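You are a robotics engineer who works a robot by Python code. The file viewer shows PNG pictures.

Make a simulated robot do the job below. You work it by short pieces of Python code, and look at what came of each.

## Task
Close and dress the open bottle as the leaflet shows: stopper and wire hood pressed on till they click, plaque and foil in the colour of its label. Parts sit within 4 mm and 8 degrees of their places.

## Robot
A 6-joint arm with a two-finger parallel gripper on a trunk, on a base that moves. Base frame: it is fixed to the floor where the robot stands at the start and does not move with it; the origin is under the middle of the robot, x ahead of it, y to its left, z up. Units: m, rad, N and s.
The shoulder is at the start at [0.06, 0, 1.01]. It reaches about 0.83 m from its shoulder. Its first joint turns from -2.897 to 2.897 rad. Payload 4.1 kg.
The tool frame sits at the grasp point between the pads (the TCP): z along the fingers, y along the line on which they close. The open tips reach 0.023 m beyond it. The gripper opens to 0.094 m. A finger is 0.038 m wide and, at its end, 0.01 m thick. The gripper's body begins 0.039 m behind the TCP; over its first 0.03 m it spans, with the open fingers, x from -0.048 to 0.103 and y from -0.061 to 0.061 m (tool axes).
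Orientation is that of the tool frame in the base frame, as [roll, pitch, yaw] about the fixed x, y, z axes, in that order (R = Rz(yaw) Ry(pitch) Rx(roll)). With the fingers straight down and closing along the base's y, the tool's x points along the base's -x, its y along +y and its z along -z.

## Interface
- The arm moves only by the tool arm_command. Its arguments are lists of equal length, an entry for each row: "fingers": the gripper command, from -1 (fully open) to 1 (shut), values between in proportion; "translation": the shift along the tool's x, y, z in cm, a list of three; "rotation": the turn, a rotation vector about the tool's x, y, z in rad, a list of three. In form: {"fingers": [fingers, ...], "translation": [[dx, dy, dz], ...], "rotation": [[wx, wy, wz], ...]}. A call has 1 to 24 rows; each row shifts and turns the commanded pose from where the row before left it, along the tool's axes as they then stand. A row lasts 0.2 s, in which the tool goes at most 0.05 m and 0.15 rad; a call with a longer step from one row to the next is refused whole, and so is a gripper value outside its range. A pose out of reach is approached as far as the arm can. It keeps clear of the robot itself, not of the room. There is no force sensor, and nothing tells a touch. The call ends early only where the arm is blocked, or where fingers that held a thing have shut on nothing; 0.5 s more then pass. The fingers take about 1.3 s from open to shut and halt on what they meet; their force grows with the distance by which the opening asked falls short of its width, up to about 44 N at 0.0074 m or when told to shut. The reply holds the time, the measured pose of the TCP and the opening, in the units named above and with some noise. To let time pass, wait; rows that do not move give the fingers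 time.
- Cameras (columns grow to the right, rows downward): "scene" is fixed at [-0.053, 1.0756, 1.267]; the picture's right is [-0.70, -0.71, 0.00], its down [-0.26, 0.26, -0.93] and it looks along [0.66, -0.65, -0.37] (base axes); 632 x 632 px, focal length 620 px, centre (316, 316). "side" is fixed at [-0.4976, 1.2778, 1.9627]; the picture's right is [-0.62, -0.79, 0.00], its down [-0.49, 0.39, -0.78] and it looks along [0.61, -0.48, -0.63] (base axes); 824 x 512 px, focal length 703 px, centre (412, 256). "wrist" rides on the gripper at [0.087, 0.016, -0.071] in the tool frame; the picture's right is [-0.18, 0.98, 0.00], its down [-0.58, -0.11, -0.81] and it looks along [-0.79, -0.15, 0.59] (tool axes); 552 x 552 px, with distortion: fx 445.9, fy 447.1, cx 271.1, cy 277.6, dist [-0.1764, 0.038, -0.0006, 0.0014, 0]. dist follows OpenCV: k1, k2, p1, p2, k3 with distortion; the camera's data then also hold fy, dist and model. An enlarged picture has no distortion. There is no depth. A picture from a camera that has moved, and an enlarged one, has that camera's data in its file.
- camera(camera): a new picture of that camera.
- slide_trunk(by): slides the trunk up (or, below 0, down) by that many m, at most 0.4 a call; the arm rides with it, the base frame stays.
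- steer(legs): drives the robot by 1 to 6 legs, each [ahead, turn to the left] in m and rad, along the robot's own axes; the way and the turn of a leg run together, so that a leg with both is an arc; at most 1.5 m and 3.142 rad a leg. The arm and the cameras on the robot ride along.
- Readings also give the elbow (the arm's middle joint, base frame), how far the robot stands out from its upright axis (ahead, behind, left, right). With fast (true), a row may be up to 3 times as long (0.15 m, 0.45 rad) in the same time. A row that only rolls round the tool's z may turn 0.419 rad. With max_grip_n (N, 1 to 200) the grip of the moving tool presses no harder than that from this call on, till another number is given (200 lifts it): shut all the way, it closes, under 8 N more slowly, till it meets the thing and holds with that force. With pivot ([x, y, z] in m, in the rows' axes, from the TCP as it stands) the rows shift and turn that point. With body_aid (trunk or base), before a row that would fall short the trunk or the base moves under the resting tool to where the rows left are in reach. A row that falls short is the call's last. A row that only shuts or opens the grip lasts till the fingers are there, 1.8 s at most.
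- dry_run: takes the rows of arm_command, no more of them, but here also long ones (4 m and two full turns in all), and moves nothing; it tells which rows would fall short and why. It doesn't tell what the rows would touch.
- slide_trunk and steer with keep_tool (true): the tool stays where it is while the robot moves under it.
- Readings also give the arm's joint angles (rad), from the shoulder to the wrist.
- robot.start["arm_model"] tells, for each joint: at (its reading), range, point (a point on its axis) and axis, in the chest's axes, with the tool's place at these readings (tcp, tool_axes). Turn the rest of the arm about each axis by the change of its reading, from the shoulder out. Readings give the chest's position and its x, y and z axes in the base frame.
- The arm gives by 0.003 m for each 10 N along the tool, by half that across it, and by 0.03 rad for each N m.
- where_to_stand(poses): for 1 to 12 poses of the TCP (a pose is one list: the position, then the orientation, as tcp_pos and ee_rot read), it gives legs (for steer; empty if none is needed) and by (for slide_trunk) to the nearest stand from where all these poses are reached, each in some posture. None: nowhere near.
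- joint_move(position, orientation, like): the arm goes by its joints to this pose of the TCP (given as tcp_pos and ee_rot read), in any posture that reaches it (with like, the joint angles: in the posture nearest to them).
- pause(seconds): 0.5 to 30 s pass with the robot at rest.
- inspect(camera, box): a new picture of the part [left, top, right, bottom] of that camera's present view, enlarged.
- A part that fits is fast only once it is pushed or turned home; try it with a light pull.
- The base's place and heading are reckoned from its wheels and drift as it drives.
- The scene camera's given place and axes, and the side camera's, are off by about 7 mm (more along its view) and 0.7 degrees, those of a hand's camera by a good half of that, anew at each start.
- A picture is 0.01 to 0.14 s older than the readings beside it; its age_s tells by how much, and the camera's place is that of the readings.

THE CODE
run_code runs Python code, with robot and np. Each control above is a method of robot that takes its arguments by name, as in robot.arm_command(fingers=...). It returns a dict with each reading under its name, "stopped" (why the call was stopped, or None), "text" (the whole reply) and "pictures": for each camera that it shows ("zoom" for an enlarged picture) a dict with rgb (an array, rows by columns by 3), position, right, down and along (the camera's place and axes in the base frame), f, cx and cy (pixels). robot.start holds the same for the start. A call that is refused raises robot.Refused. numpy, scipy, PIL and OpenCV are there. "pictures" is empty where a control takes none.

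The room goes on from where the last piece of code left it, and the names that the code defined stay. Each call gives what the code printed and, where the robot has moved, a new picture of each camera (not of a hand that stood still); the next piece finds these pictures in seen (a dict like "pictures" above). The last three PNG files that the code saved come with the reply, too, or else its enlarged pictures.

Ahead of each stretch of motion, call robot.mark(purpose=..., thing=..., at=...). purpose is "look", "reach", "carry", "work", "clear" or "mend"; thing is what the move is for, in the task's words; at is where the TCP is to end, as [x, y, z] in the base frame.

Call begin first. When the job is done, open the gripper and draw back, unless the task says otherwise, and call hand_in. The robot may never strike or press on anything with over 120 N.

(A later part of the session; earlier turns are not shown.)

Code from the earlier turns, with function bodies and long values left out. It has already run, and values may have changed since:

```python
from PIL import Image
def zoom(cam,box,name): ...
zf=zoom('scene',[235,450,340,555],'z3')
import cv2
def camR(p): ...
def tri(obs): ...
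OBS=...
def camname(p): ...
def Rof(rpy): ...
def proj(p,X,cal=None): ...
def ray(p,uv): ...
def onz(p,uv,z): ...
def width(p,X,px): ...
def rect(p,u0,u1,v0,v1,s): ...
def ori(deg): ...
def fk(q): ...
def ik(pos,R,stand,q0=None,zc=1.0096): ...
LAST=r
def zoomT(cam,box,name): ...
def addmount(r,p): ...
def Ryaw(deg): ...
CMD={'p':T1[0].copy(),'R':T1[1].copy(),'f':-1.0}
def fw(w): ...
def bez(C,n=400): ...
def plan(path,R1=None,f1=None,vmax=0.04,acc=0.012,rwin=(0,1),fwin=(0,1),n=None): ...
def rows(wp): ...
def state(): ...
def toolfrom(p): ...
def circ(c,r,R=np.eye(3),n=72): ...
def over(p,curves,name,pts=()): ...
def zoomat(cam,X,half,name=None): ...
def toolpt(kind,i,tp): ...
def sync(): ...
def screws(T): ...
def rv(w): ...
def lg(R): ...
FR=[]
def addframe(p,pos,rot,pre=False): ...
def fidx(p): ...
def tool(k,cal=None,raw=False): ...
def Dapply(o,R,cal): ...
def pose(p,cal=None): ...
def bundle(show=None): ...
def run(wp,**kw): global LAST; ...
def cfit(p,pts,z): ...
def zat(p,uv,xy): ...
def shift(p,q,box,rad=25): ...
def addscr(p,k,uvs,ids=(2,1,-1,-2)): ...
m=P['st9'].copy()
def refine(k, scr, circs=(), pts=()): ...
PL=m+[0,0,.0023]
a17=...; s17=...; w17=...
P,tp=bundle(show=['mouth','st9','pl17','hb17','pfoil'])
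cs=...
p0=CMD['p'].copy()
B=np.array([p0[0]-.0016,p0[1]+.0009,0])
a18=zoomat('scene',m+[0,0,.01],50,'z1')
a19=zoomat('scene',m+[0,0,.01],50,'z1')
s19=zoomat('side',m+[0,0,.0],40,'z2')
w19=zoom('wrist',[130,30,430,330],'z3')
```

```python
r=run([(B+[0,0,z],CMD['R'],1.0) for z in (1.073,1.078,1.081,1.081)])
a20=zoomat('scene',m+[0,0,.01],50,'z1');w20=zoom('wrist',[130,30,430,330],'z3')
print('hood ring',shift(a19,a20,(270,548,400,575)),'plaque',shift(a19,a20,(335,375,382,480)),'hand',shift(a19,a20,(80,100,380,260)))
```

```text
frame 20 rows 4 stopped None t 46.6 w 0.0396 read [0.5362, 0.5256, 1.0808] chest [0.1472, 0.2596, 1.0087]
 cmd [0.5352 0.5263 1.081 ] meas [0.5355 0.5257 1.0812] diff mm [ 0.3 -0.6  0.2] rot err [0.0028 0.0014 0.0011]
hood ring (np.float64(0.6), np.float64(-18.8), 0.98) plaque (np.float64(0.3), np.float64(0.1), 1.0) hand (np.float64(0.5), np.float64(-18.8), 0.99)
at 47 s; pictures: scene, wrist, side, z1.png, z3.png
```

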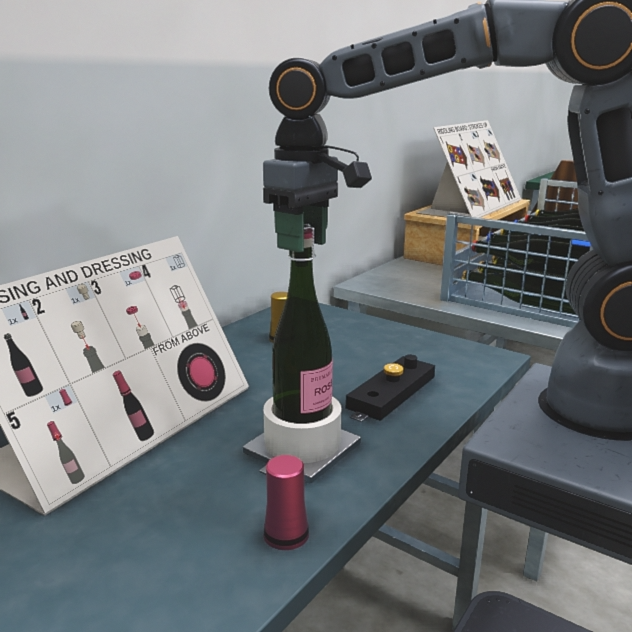

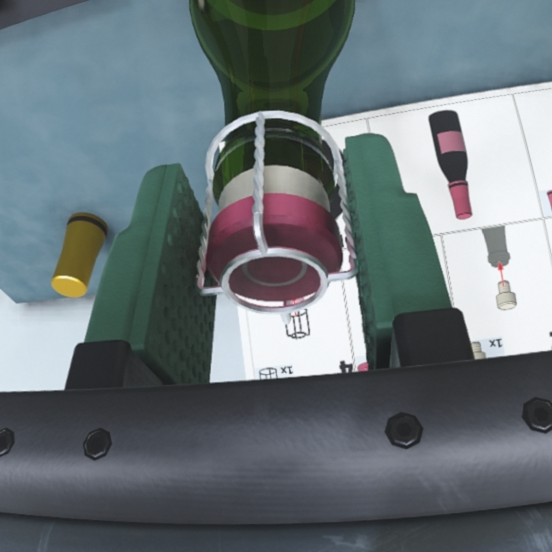

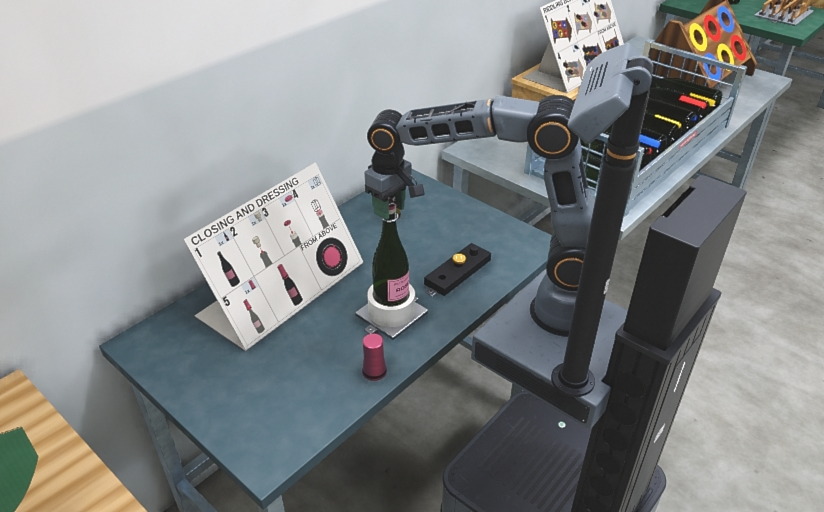

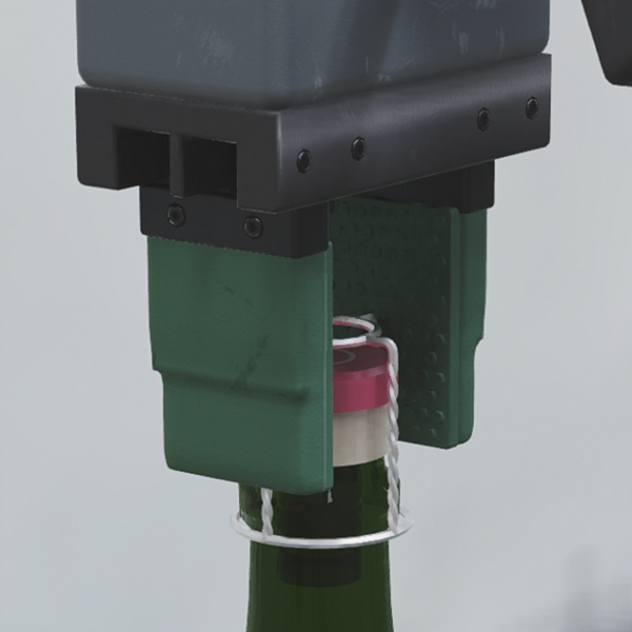

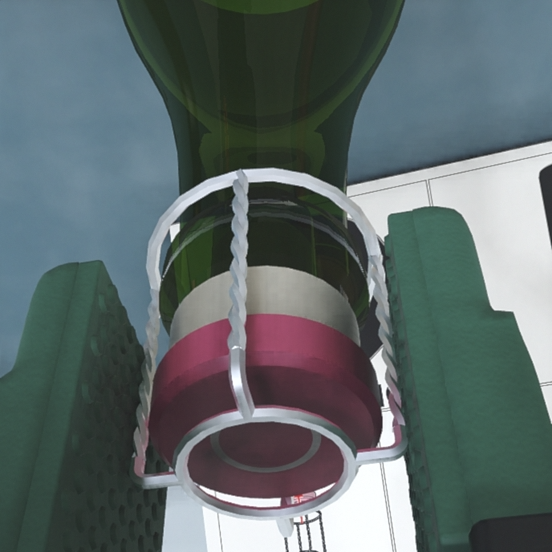

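```python
pl=P['pl17']
X,e=tri([(a19,(320.5,543)),(s19,(416.5,352))]);print(X,e,zat(a19,(320.5,543),pl),pl[2]-zat(a19,(320.5,543),pl)[2])
print(zat(a20,(321,524.3),pl),zat(a18,(320,478),pl))
def crop(p,box,s): 
    l,t,r_,b=box;return cv2.resize(p['rgb'][t:b,l:r_],None,fx=s,fy=s,interpolation=cv2.INTER_CUBIC)
Image.fromarray(np.hstack([crop(q,(320,260,420,420),4) for q in (a18,a19,a20)])).save('z1.png')
Image.fromarray(np.hstack([crop(q,(120,320,420,550),2) for q in (w19,w20)])).save('z2.png')
wl=zoom('wrist',[240,270,340,370],'z3')
print(LAST['text'])
```

```text
[0.535  0.5261 1.0403] [np.float64(0.1), np.float64(0.1)] [0.5355 0.5254 1.0401] 0.04085132721770579
[0.5354 0.5253 1.0442] [0.5355 0.5255 1.0545]
time: 46.6
tcp_pos: [0.5362, 0.5256, 1.0808]
ee_rot: [3.137, -0.003, -2.966]
gripper_width: 0.0396
joint angles: [-0.457, 0.145, 0.0, 1.695, 0.005, 1.302, 0.482]
elbow: [0.2707, 0.3213, 1.3114]
joints allow a turn about the tool's z of: [2.443, -3.491]
trunk travel left (down, up): [-0.44, 0.15]
robot x, y, heading: [0.1467, 0.2582, 0.197]
stands out: [0.483, 0.264, 0.301, 0.268]
chest position: [0.1472, 0.2596, 1.0087]
chest axes: [[0.98, 0.1991, 0.0], [-0.1991, 0.98, -0.0001], [0.0, 0.0001, 1.0]]
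at 47 s; pictures: z1.png, z2.png, z3.png
```

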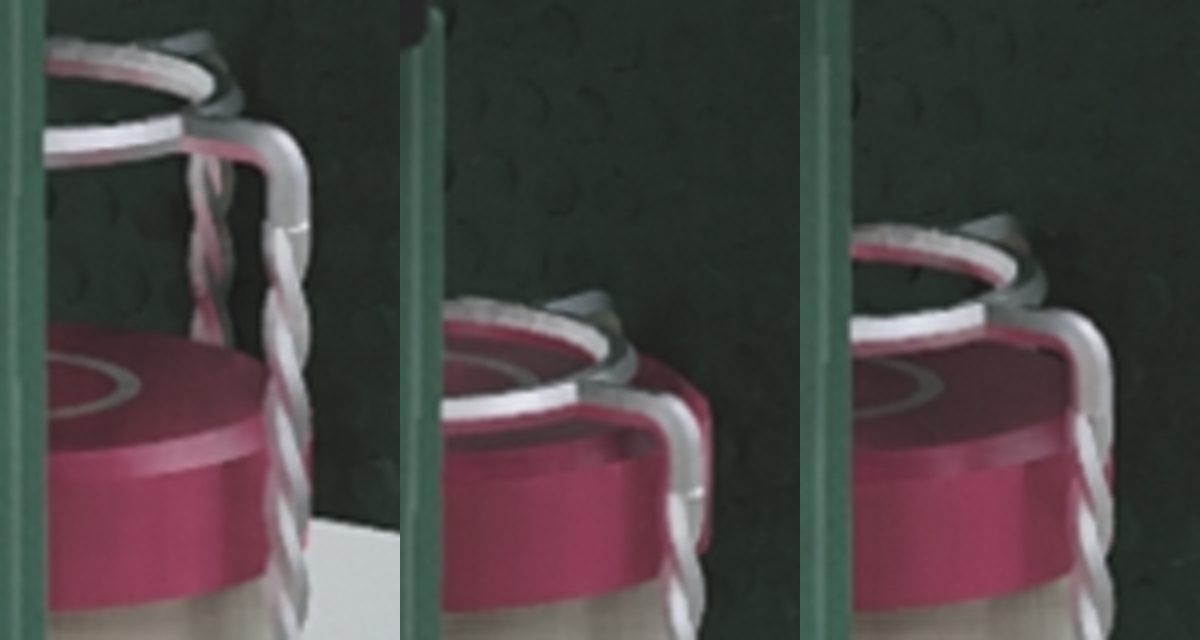

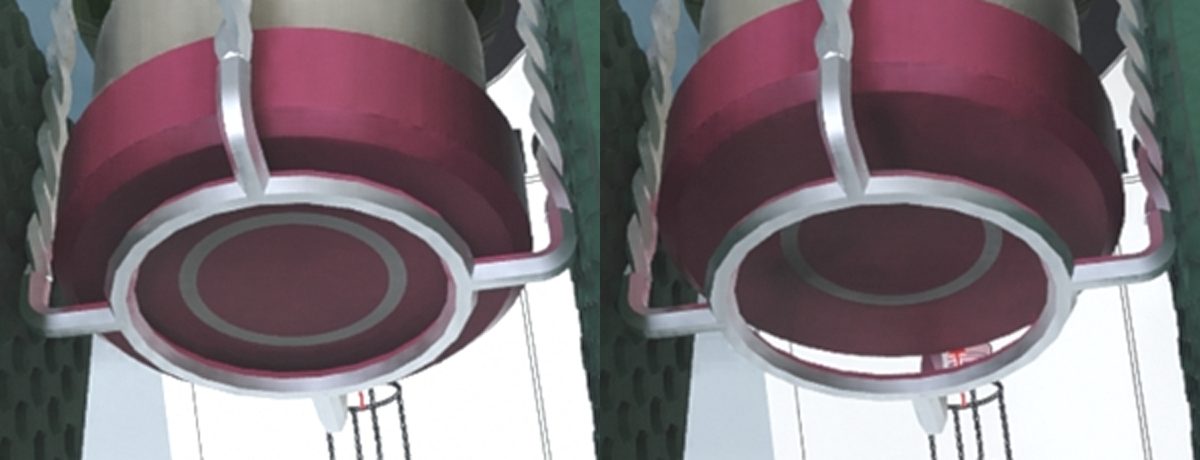

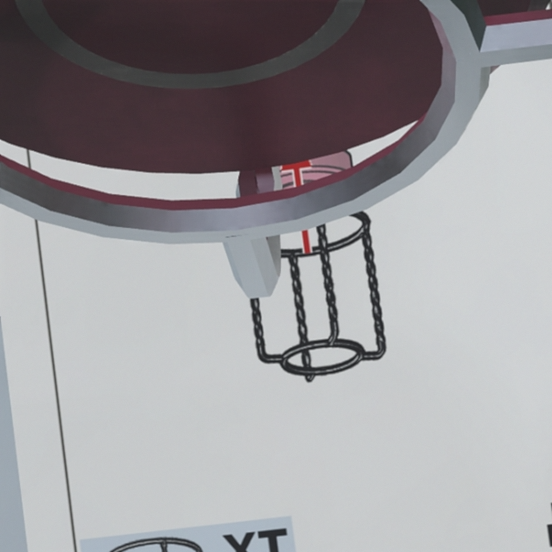

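```python
robot.mark(purpose='work',thing='wire hood',at=[B[0],B[1],1.077])
zs=(1.085,1.092,1.099,1.104,1.104,1.099,1.092,1.086,1.081,1.077,1.073,1.069,1.066,1.064,1.064,1.064)
r=run([(B+[0,0,z],CMD['R'],1.0) for z in zs],max_grip_n=200)
print(r['text'])
a21=zoomat('scene',m+[0,0,.01],50,'z1');w21=zoom('wrist',[130,30,430,330],'z3')
def rep(q): print('hood ring',shift(a19,q,(270,548,400,575)),'plaque',shift(a19,q,(335,375,382,480)),'hand',shift(a19,q,(140,230,325,500),40))
rep(a21)
```

```text
frame 21 rows 16 stopped None t 49.9 w 0.0392 read [0.5361, 0.5255, 1.0766] chest [0.1478, 0.257, 1.0088]
 cmd [0.5352 0.5263 1.064 ] meas [0.5355 0.5263 1.0768] diff mm [ 0.3  0.  12.8] rot err [ 0.0054 -0.0082 -0.0009]
time: 49.9
tcp_pos: [0.5361, 0.5255, 1.0766]
ee_rot: [3.137, 0.007, -2.968]
gripper_width: 0.0392
joint angles: [-0.457, 0.15, 0.0, 1.705, 0.002, 1.279, 0.483]
elbow: [0.27, 0.3221, 1.3118]
joints allow a turn about the tool's z of: [2.443, -3.491]
trunk travel left (down, up): [-0.44, 0.15]
robot x, y, heading: [0.1467, 0.2582, 0.197]
stands out: [0.482, 0.264, 0.3, 0.268]
chest position: [0.1478, 0.257, 1.0088]
chest axes: [[0.98, 0.1991, 0.0013], [-0.1991, 0.98, 0.0005], [-0.0011, -0.0007, 1.0]]
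hood ring (np.float64(0.1), np.float64(0.0), 1.0) plaque (np.float64(0.2), np.float64(0.0), 1.0) hand (np.float64(0.9), np.float64(1.4), 1.0)
at 50 s; pictures: scene, wrist, side, z1.png, z3.png
```

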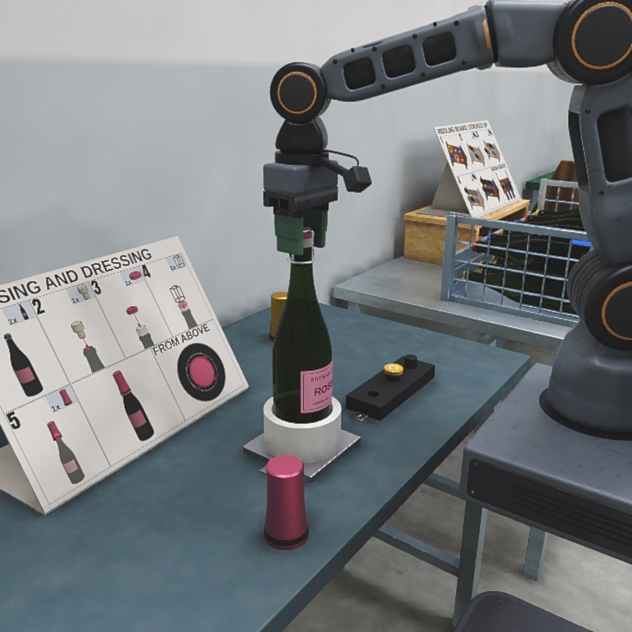

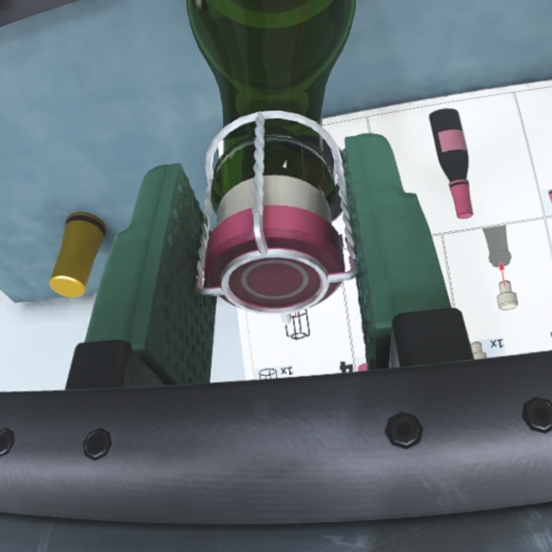

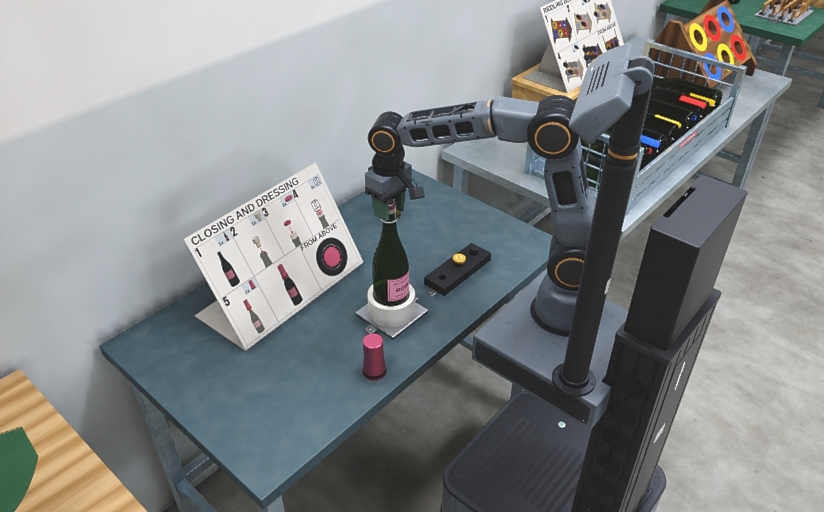

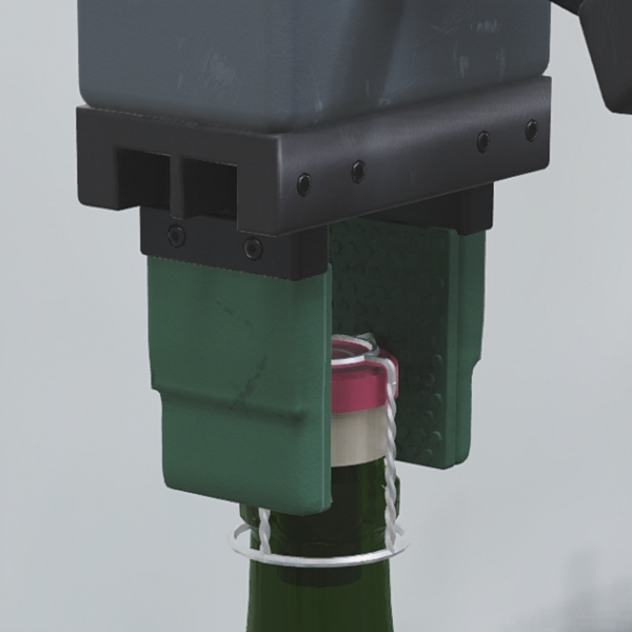

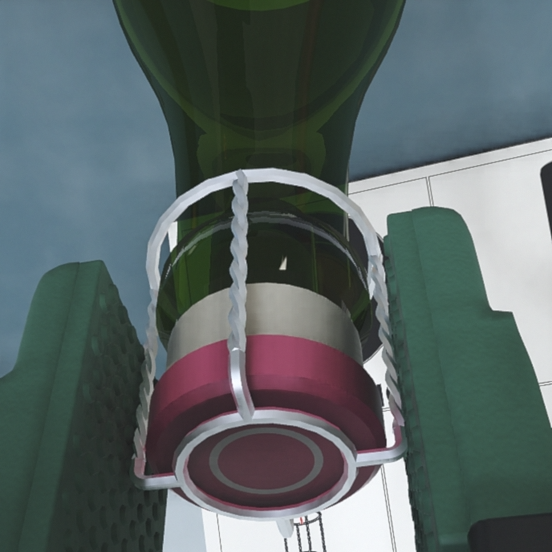

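```python
r=run([(B+[0,0,z],CMD['R'],1.0) for z in (1.068,1.072,1.0745,1.076,1.077,1.0778,1.0778)])
print(r['chest position'],r['chest axes'])
a22=zoomat('scene',m+[0,0,.01],50,'z1');w22=zoom('wrist',[130,30,430,330],'z3')
rep(a22)
```

```text
frame 22 rows 7 stopped None t 51.4 w 0.0392 read [0.5362, 0.5256, 1.0767] chest [0.1483, 0.2594, 1.0103]
 cmd [0.5352 0.5263 1.0778] meas [0.5357 0.5258 1.0763] diff mm [ 0.5 -0.5 -1.5] rot err [ 0.0036 -0.0046  0.0011]
[0.1483, 0.2594, 1.0103] [[0.98, 0.1991, 0.0], [-0.1991, 0.98, -0.0001], [0.0, 0.0001, 1.0]]
hood ring (np.float64(-0.9), np.float64(-0.3), 0.99) plaque (np.float64(-0.9), np.float64(-0.0), 1.0) hand (np.float64(0.1), np.float64(1.2), 1.0)
at 51 s; pictures: scene, wrist, side, z1.png, z3.png
```

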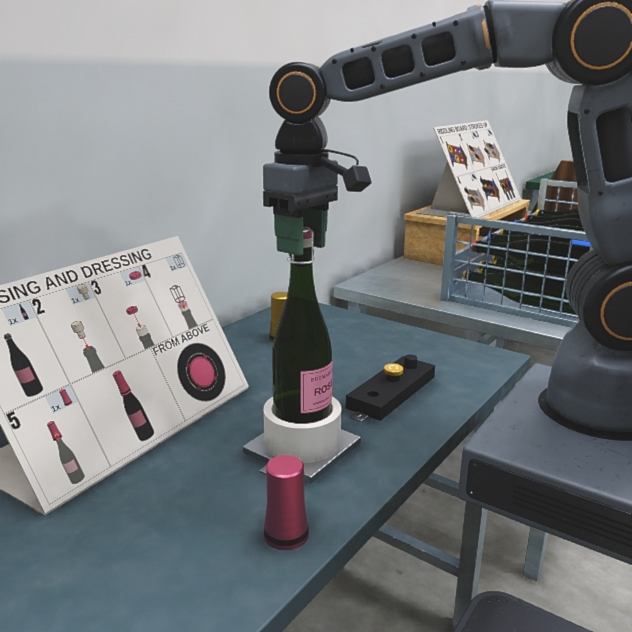

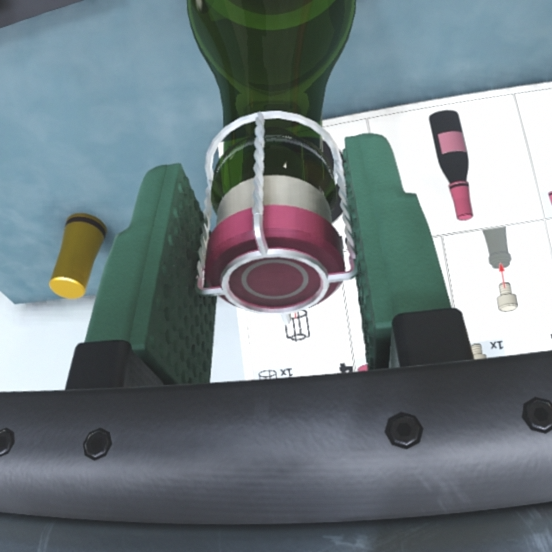

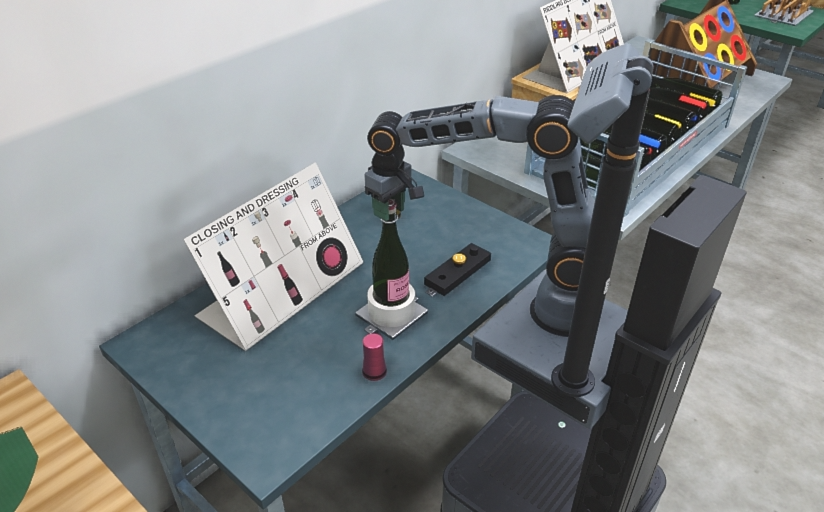

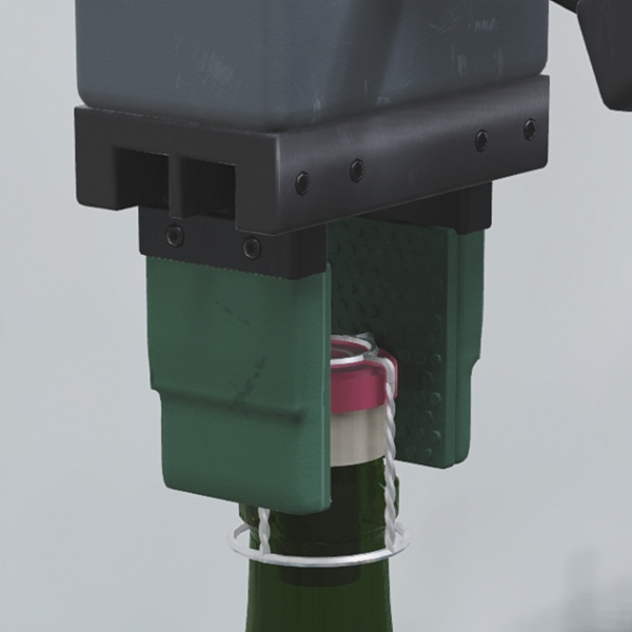

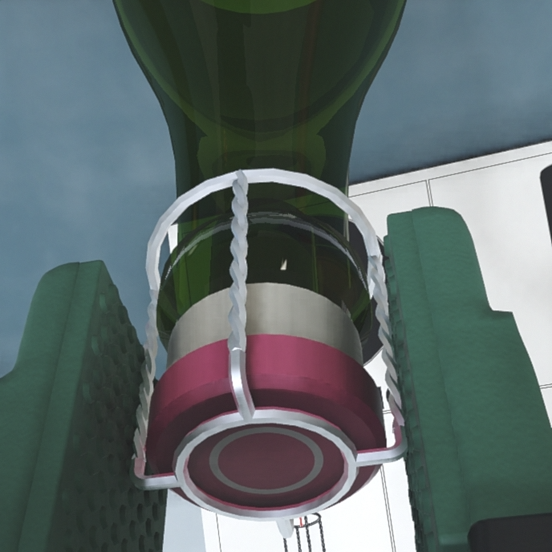

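```python
print('rest',shift(a19,a18,(335,375,382,460)))
r=run([(B+[0,0,z],CMD['R'],1.0) for z in (1.0785,1.0785)])
print(r['chest position'],r['chest axes'])
a23=zoomat('scene',m+[0,0,.01],50,'z1');w23=zoom('wrist',[130,30,430,330],'z3')
rep(a23)
```

```text
rest (np.float64(-2.2), np.float64(0.9), 0.97)
frame 23 rows 2 stopped None t 52.2 w 0.0392 read [0.5361, 0.5255, 1.0767] chest [0.1485, 0.2596, 1.0103]
 cmd [0.5352 0.5263 1.0785] meas [0.5356 0.5257 1.0763] diff mm [ 0.4 -0.6 -2.2] rot err [ 0.0038 -0.0044  0.0011]
[0.1485, 0.2596, 1.0103] [[0.98, 0.1991, -0.0003], [-0.1991, 0.98, -0.0002], [0.0002, 0.0003, 1.0]]
hood ring (np.float64(-1.8), np.float64(-0.4), 0.98) plaque (np.float64(-2.0), np.float64(-0.1), 0.99) hand (np.float64(-0.8), np.float64(1.0), 1.0)
at 52 s; pictures: scene, wrist, side, z1.png, z3.png
```

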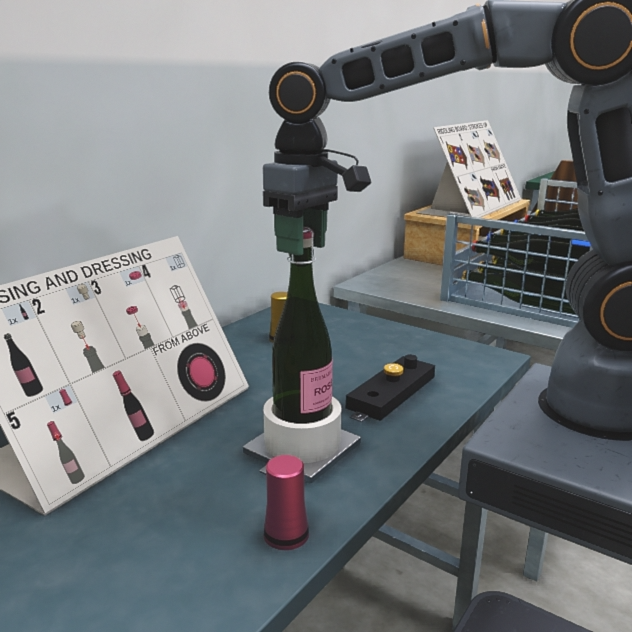

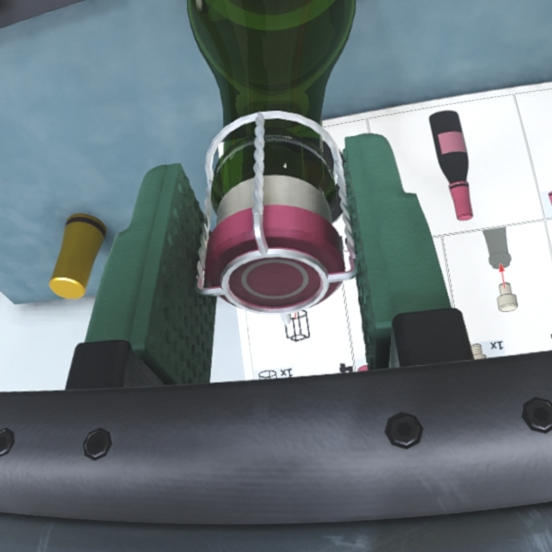

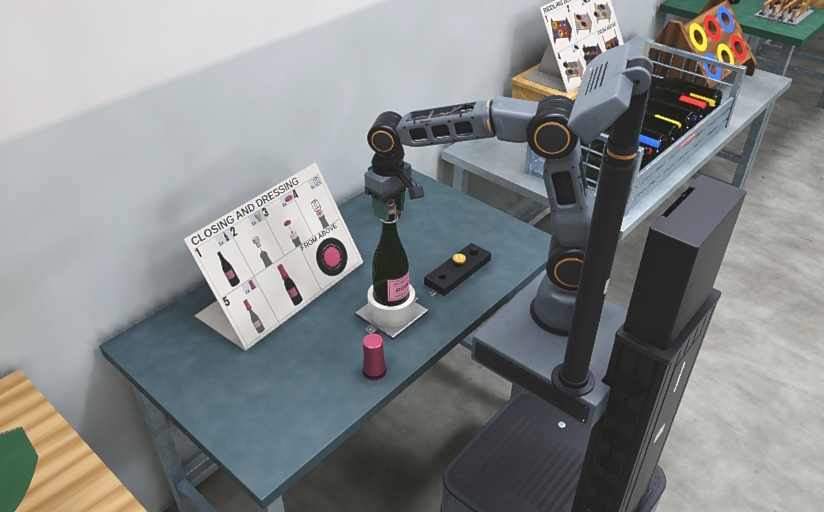

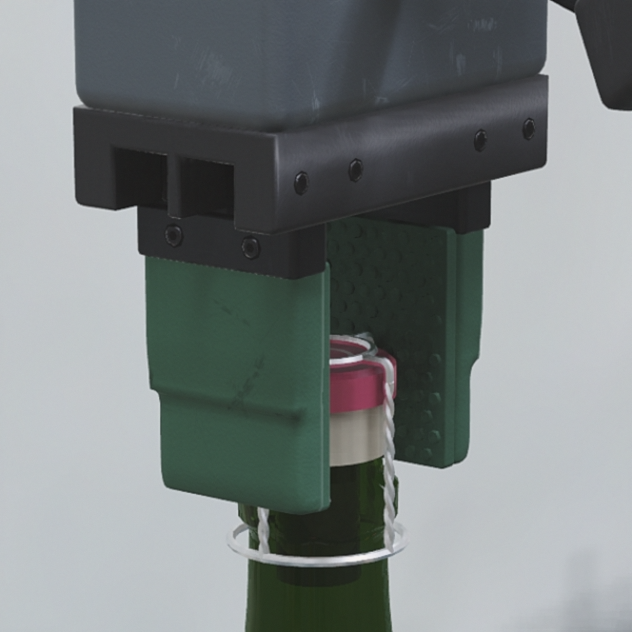

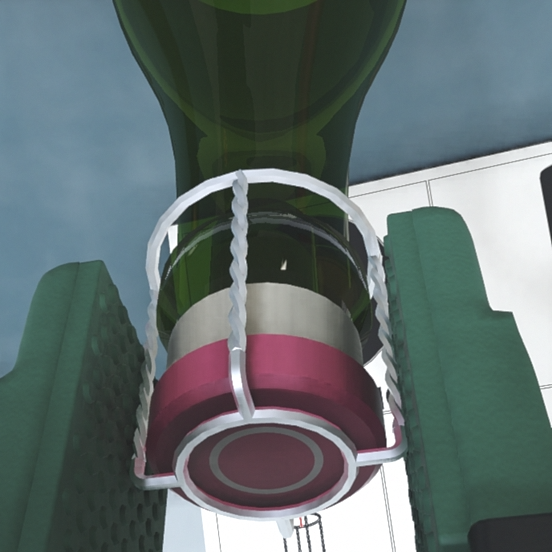

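```python
robot.mark(purpose='clear',thing='wire hood',at=[B[0],B[1],1.0765])
r=run([(B+[0,0,1.0762],CMD['R'],1.0),(B+[0,0,1.0762],CMD['R'],fw(.068))])
a24=zoomat('scene',m+[0,0,.01],50,'z1');w24=zoom('wrist',[130,30,430,330],'z3')
rep(a24)
F=P['pfoil'].copy()
over(zf,[circ(F,.0202),circ(F-[0,0,.002],.0223),circ(F-[0,0,.05],.0223),circ(F-[0,0,.1012],.028)],'z2')
```

```text
frame 24 rows 2 stopped None t 53.2 w 0.0681 read [0.536, 0.5265, 1.0768] chest [0.1483, 0.2594, 1.0104]
 cmd [0.5352 0.5263 1.0762] meas [0.5352 0.5263 1.0764] diff mm [ 0.  -0.   0.2] rot err [ 0.0014  0.0019 -0.0008]
hood ring (np.float64(-0.1), np.float64(-0.1), 0.98) plaque (np.float64(-0.3), np.float64(-0.0), 0.99) hand (np.int64(-40), np.int64(22))
at 53 s; pictures: scene, wrist, side, z1.png, z3.png, z2.png
```

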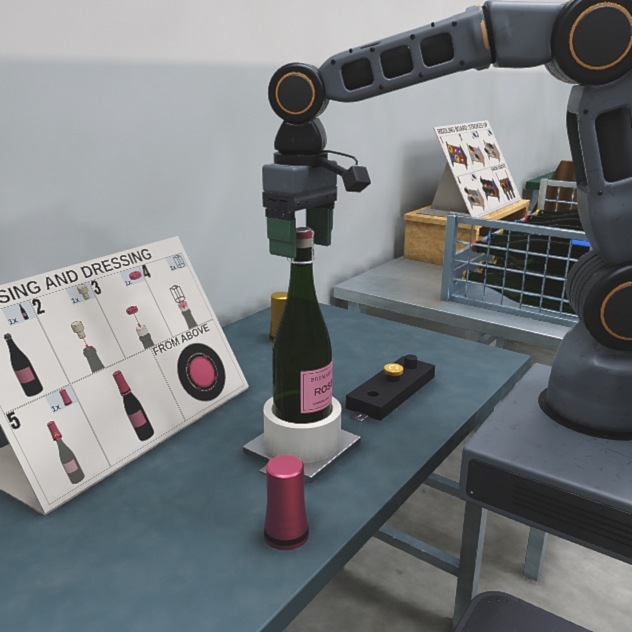

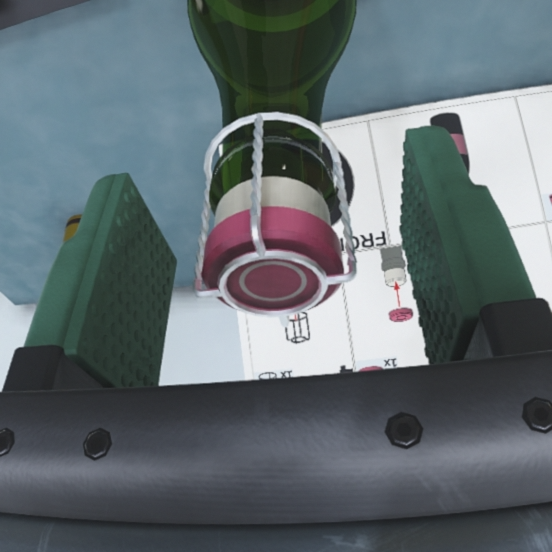

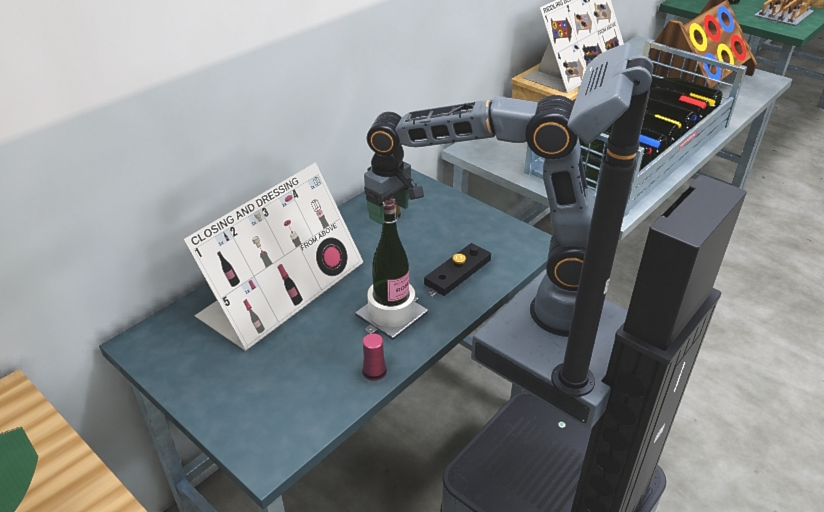

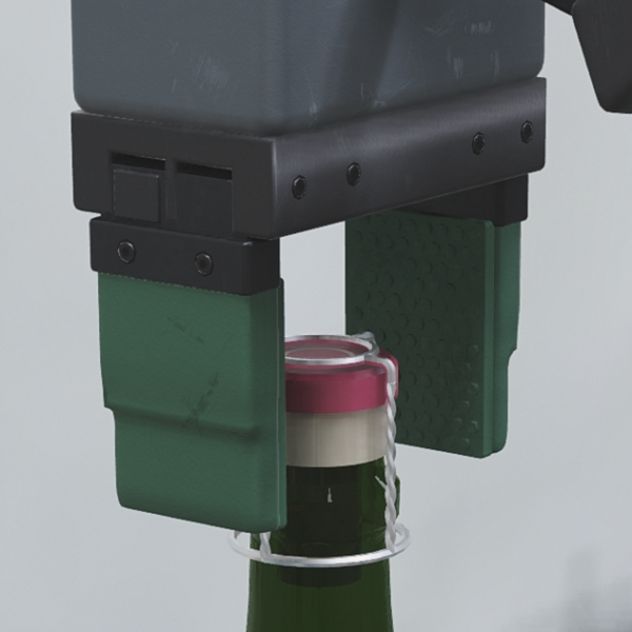

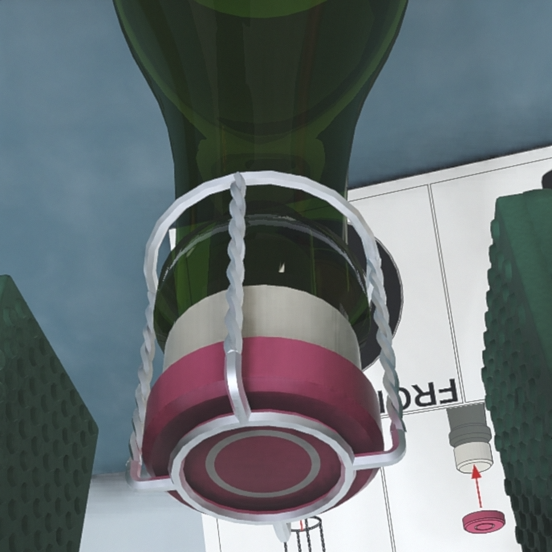

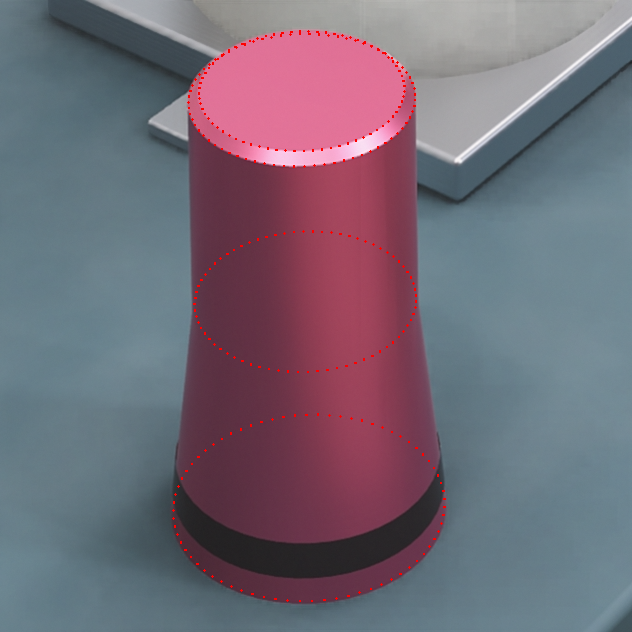

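```python
path=np.vstack([[CMD['p']],bez([B+[0,0,1.11],B+[0,0,1.17],[F[0]+.01,F[1]-.01,1.13],[F[0],F[1],1.0],[F[0],F[1],.88]]),[[F[0],F[1],.833]]])
wp=plan(path,Ryaw(10),rwin=(.1,.8),acc=.01)
for p,R,f in wp: print(p,round(np.hypot(*(p-m)[:2]),3))
t=robot.dry_run(**rows(wp))['text'];print(t)
if 'every row' in t:
    robot.mark(purpose='reach',thing='pink foil',at=[F[0],F[1],.833])
    r=run(wp)
    k=len(FR)-1
    w25=zoom('wrist',[110,20,450,360],'z1');over(w25,[circ(F,.0202),circ(F-[0,0,.1012],.028)],'z1')
    a25=zoomat('scene',m-[0,0,.02],50,'z2');s25=zoomat('side',m-[0,0,.02],40,'z3')
```

```text
[0.5352 0.5263 1.0827] 0.001
[0.5352 0.5263 1.0986] 0.001
[0.5325 0.5294 1.123 ] 0.006
[0.5118 0.553  1.1345] 0.037
[0.4878 0.5803 1.1269] 0.073
[0.4661 0.605  1.1092] 0.106
[0.4475 0.626  1.0846] 0.134
[0.4326 0.6429 1.0548] 0.157
[0.4216 0.6552 1.0214] 0.173
[0.4142 0.6634 0.9857] 0.184
[0.41   0.6681 0.9488] 0.191
[0.4081 0.6702 0.9115] 0.193
[0.4077 0.6705 0.8779] 0.194
[0.4077 0.6705 0.8536] 0.194
[0.4077 0.6705 0.8386] 0.194
[0.4077 0.6705 0.833 ] 0.194
every row is in reach
frame 25 rows 16 stopped None t 56.9 w 0.0681 read [0.4072, 0.6702, 0.8344] chest [0.1482, 0.2594, 1.0104]
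 cmd [0.4077 0.6705 0.833 ] meas [0.4068 0.6704 0.8342] diff mm [-1.  -0.1  1.2] rot err [ 0.0012  0.0028 -0.0011]
at 57 s; pictures: scene, wrist, side, z1.png, z2.png, z3.png
```

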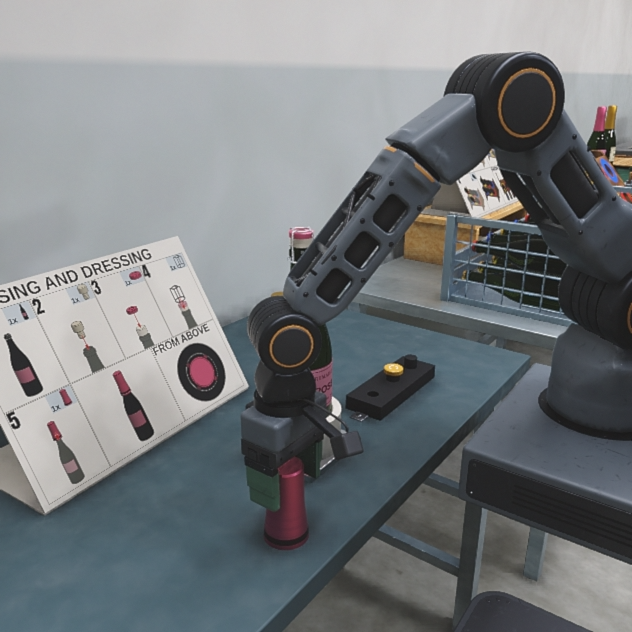

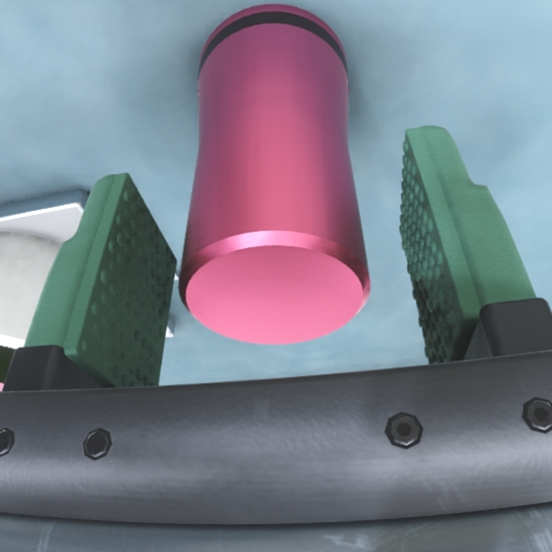

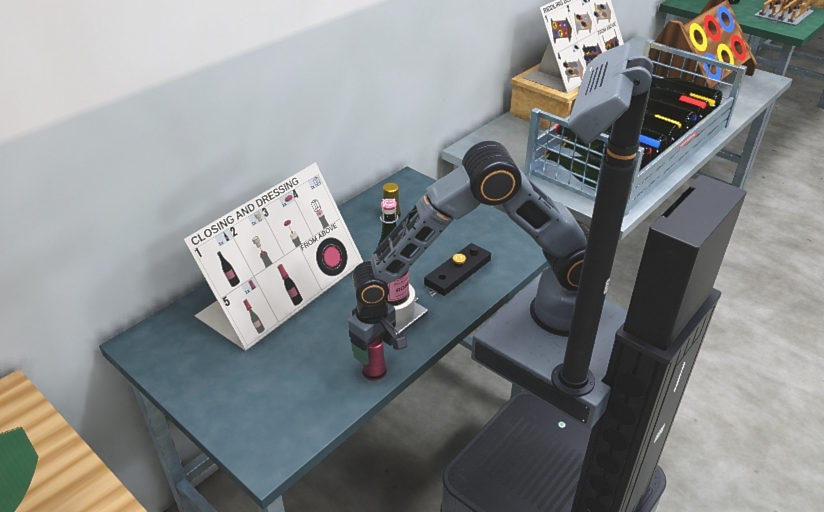

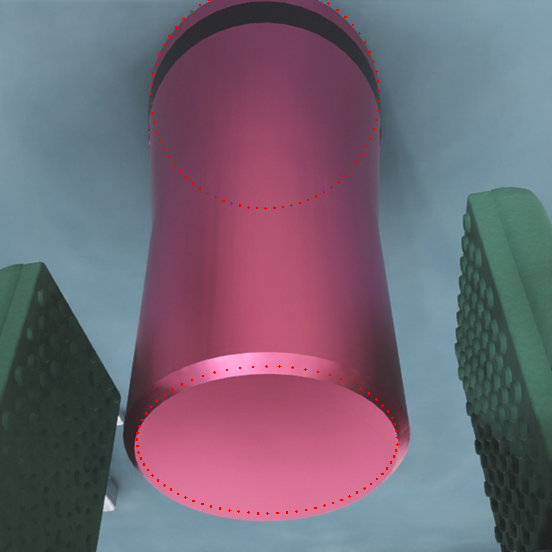

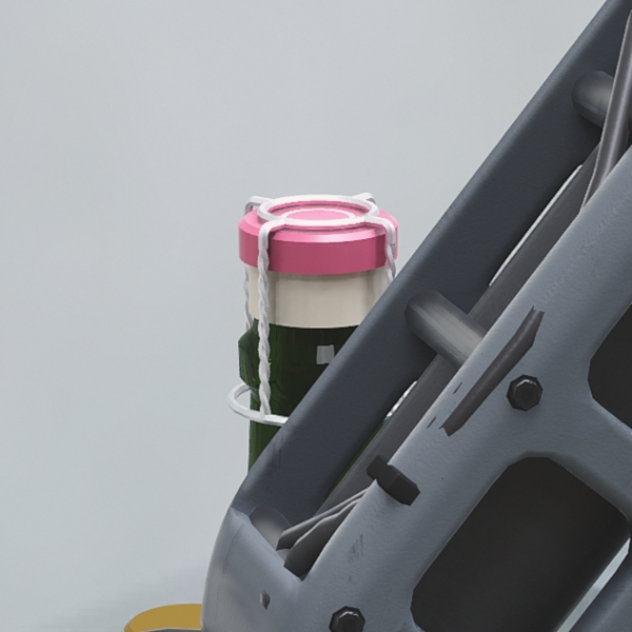

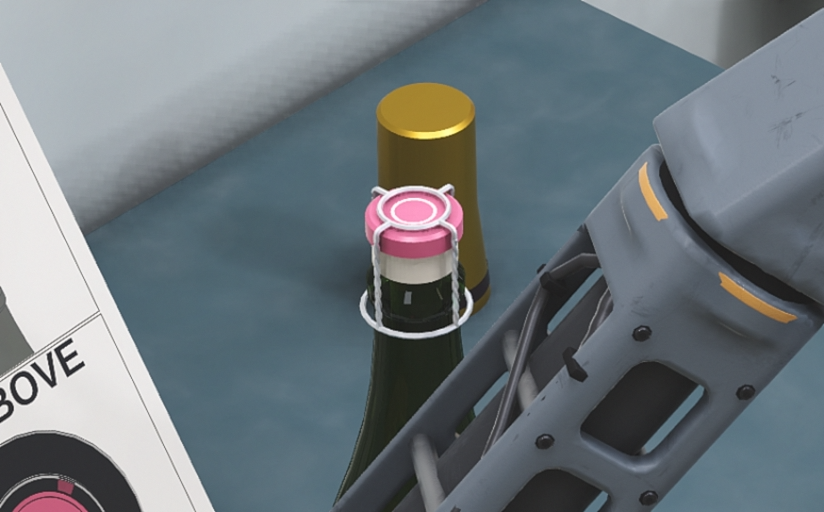

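```python
r=run([(CMD['p'],CMD['R'],1.0)],max_grip_n=9)
w26=zoom('wrist',[100,0,460,360],'z1');a26=zoomat('scene',F-[0,0,.03],70,'z2')
print(proj(a26,screws(tool(26))))
```

```text
frame 26 rows 1 stopped None t 59.0 w 0.046 read [0.407, 0.6702, 0.8339] chest [0.1482, 0.2594, 1.0104]
 cmd [0.4077 0.6705 0.833 ] meas [0.4065 0.6702 0.8341] diff mm [-1.2 -0.4  1.1] rot err [ 0.0009  0.0025 -0.001 ]
[[299.9292 193.0568]
 [345.5754 159.9775]
 [449.8318  84.4238]
 [489.9006  55.3863]]
at 59 s; pictures: scene, wrist, side, z1.png, z2.png
```

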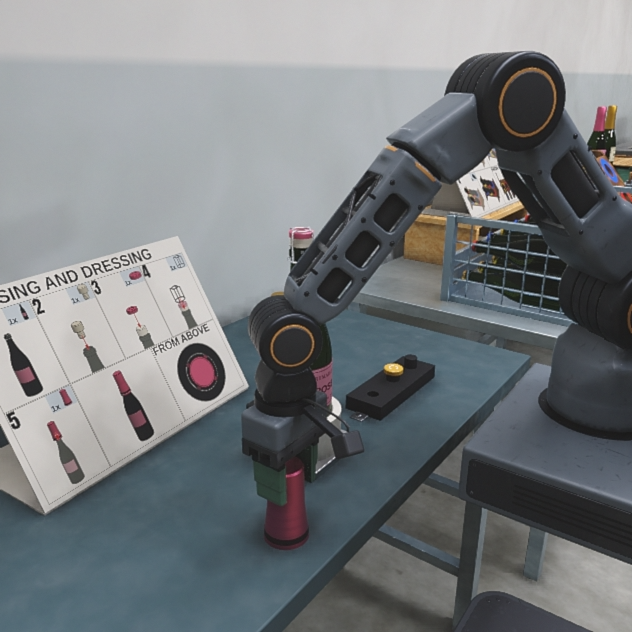

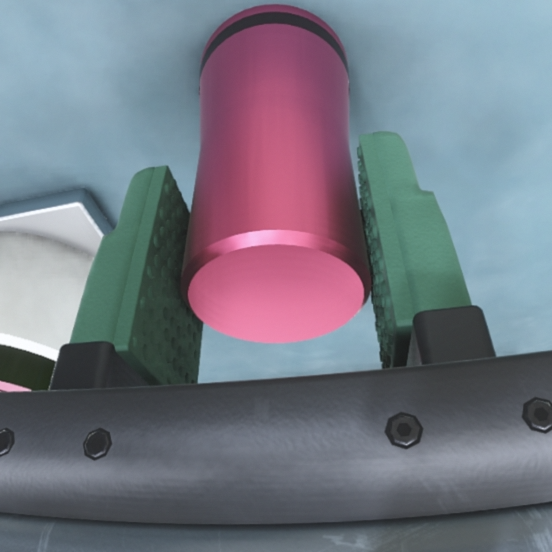

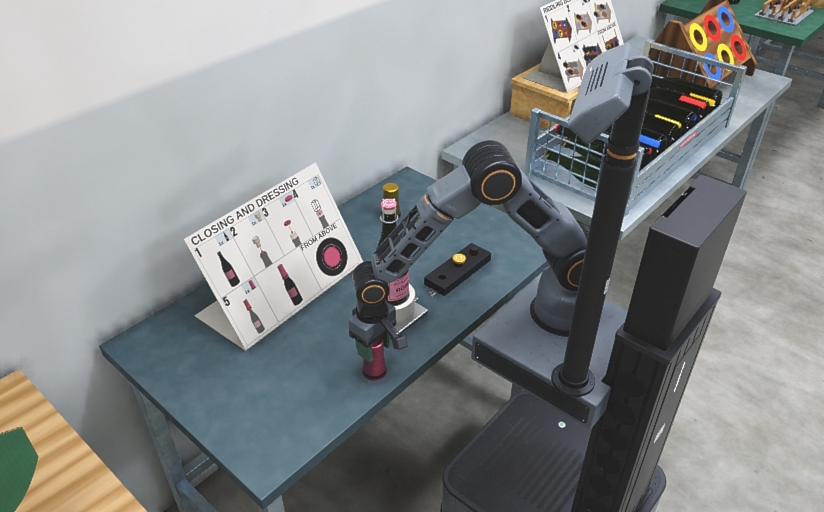

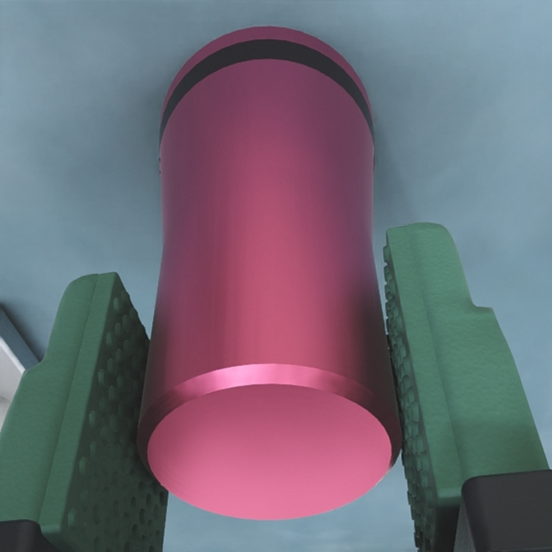

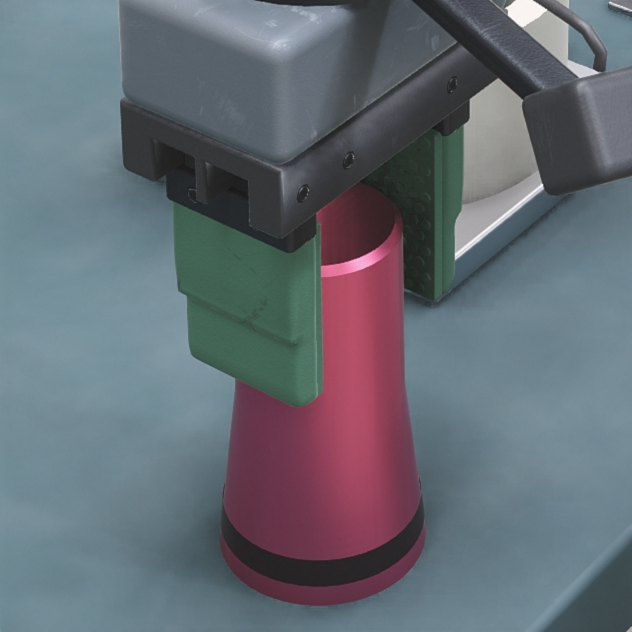

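```python
cfit(w26,[(147,452),(392,452),(270,384),(270,520)],F[2])
p0=CMD['p'].copy();B=np.array([0.5336,0.5255,0])
path=np.vstack([[p0],bez([p0+[0,0,.03],[p0[0],p0[1],1.1],[p0[0]+.01,p0[1]-.01,1.22],B+[-.006,.007,1.255],B+[0,0,1.185]])])
wp=plan(path,rv([-.0005,0,0])@Ryaw(10),rwin=(.2,.9),acc=0.01)
for p,R,f in wp[-8:]: print(p,round(np.hypot(*(p-m)[:2]),3))
t=robot.dry_run(**rows(wp))['text'];print(t)
if 'every row' in t:
    robot.mark(purpose='carry',thing='pink foil',at=[B[0],B[1],1.077])
    r=run(wp)
    a27=zoomat('scene',m+[0,0,.075],72,'z1');s27=zoomat('side',m+[0,0,.06],44,'z2');w27=zoom('wrist',[100,0,460,360],'z3')
    print(proj(a27,screws(tool(27))),proj(s27,screws(tool(27))))
```

```text
circle [0.409  0.6706 0.8431] r 20.61 res [ 0.03  0.03 -0.04 -0.03] [269.3228 462.7281]
[0.4349 0.6398 1.1427] 0.153
[0.4493 0.6232 1.1742] 0.131
[0.4683 0.6013 1.1993] 0.102
[0.4912 0.5747 1.2145] 0.067
[0.5136 0.5487 1.2154] 0.033
[0.5278 0.5322 1.2038] 0.011
[0.5328 0.5264 1.1906] 0.003
[0.5336 0.5255 1.185 ] 0.002
every row is in reach
frame 27 rows 17 stopped None t 62.9 w 0.046 read [0.5333, 0.5235, 1.1859] chest [0.1483, 0.2594, 1.0104]
 cmd [0.5336 0.5255 1.185 ] meas [0.5331 0.5249 1.1854] diff mm [-0.5 -0.6  0.4] rot err [ 0.0015  0.0028 -0.001 ]
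[[310.3271  34.8688]
 [350.079   32.4922]
 [441.2962  27.039 ]
 [476.5112  24.9337]] [[390.089  102.149 ]
 [425.0438  82.9308]
 [508.2457  37.1863]
 [541.5348  18.8838]]
at 63 s; pictures: scene, wrist, side, z1.png, z2.png, z3.png
```

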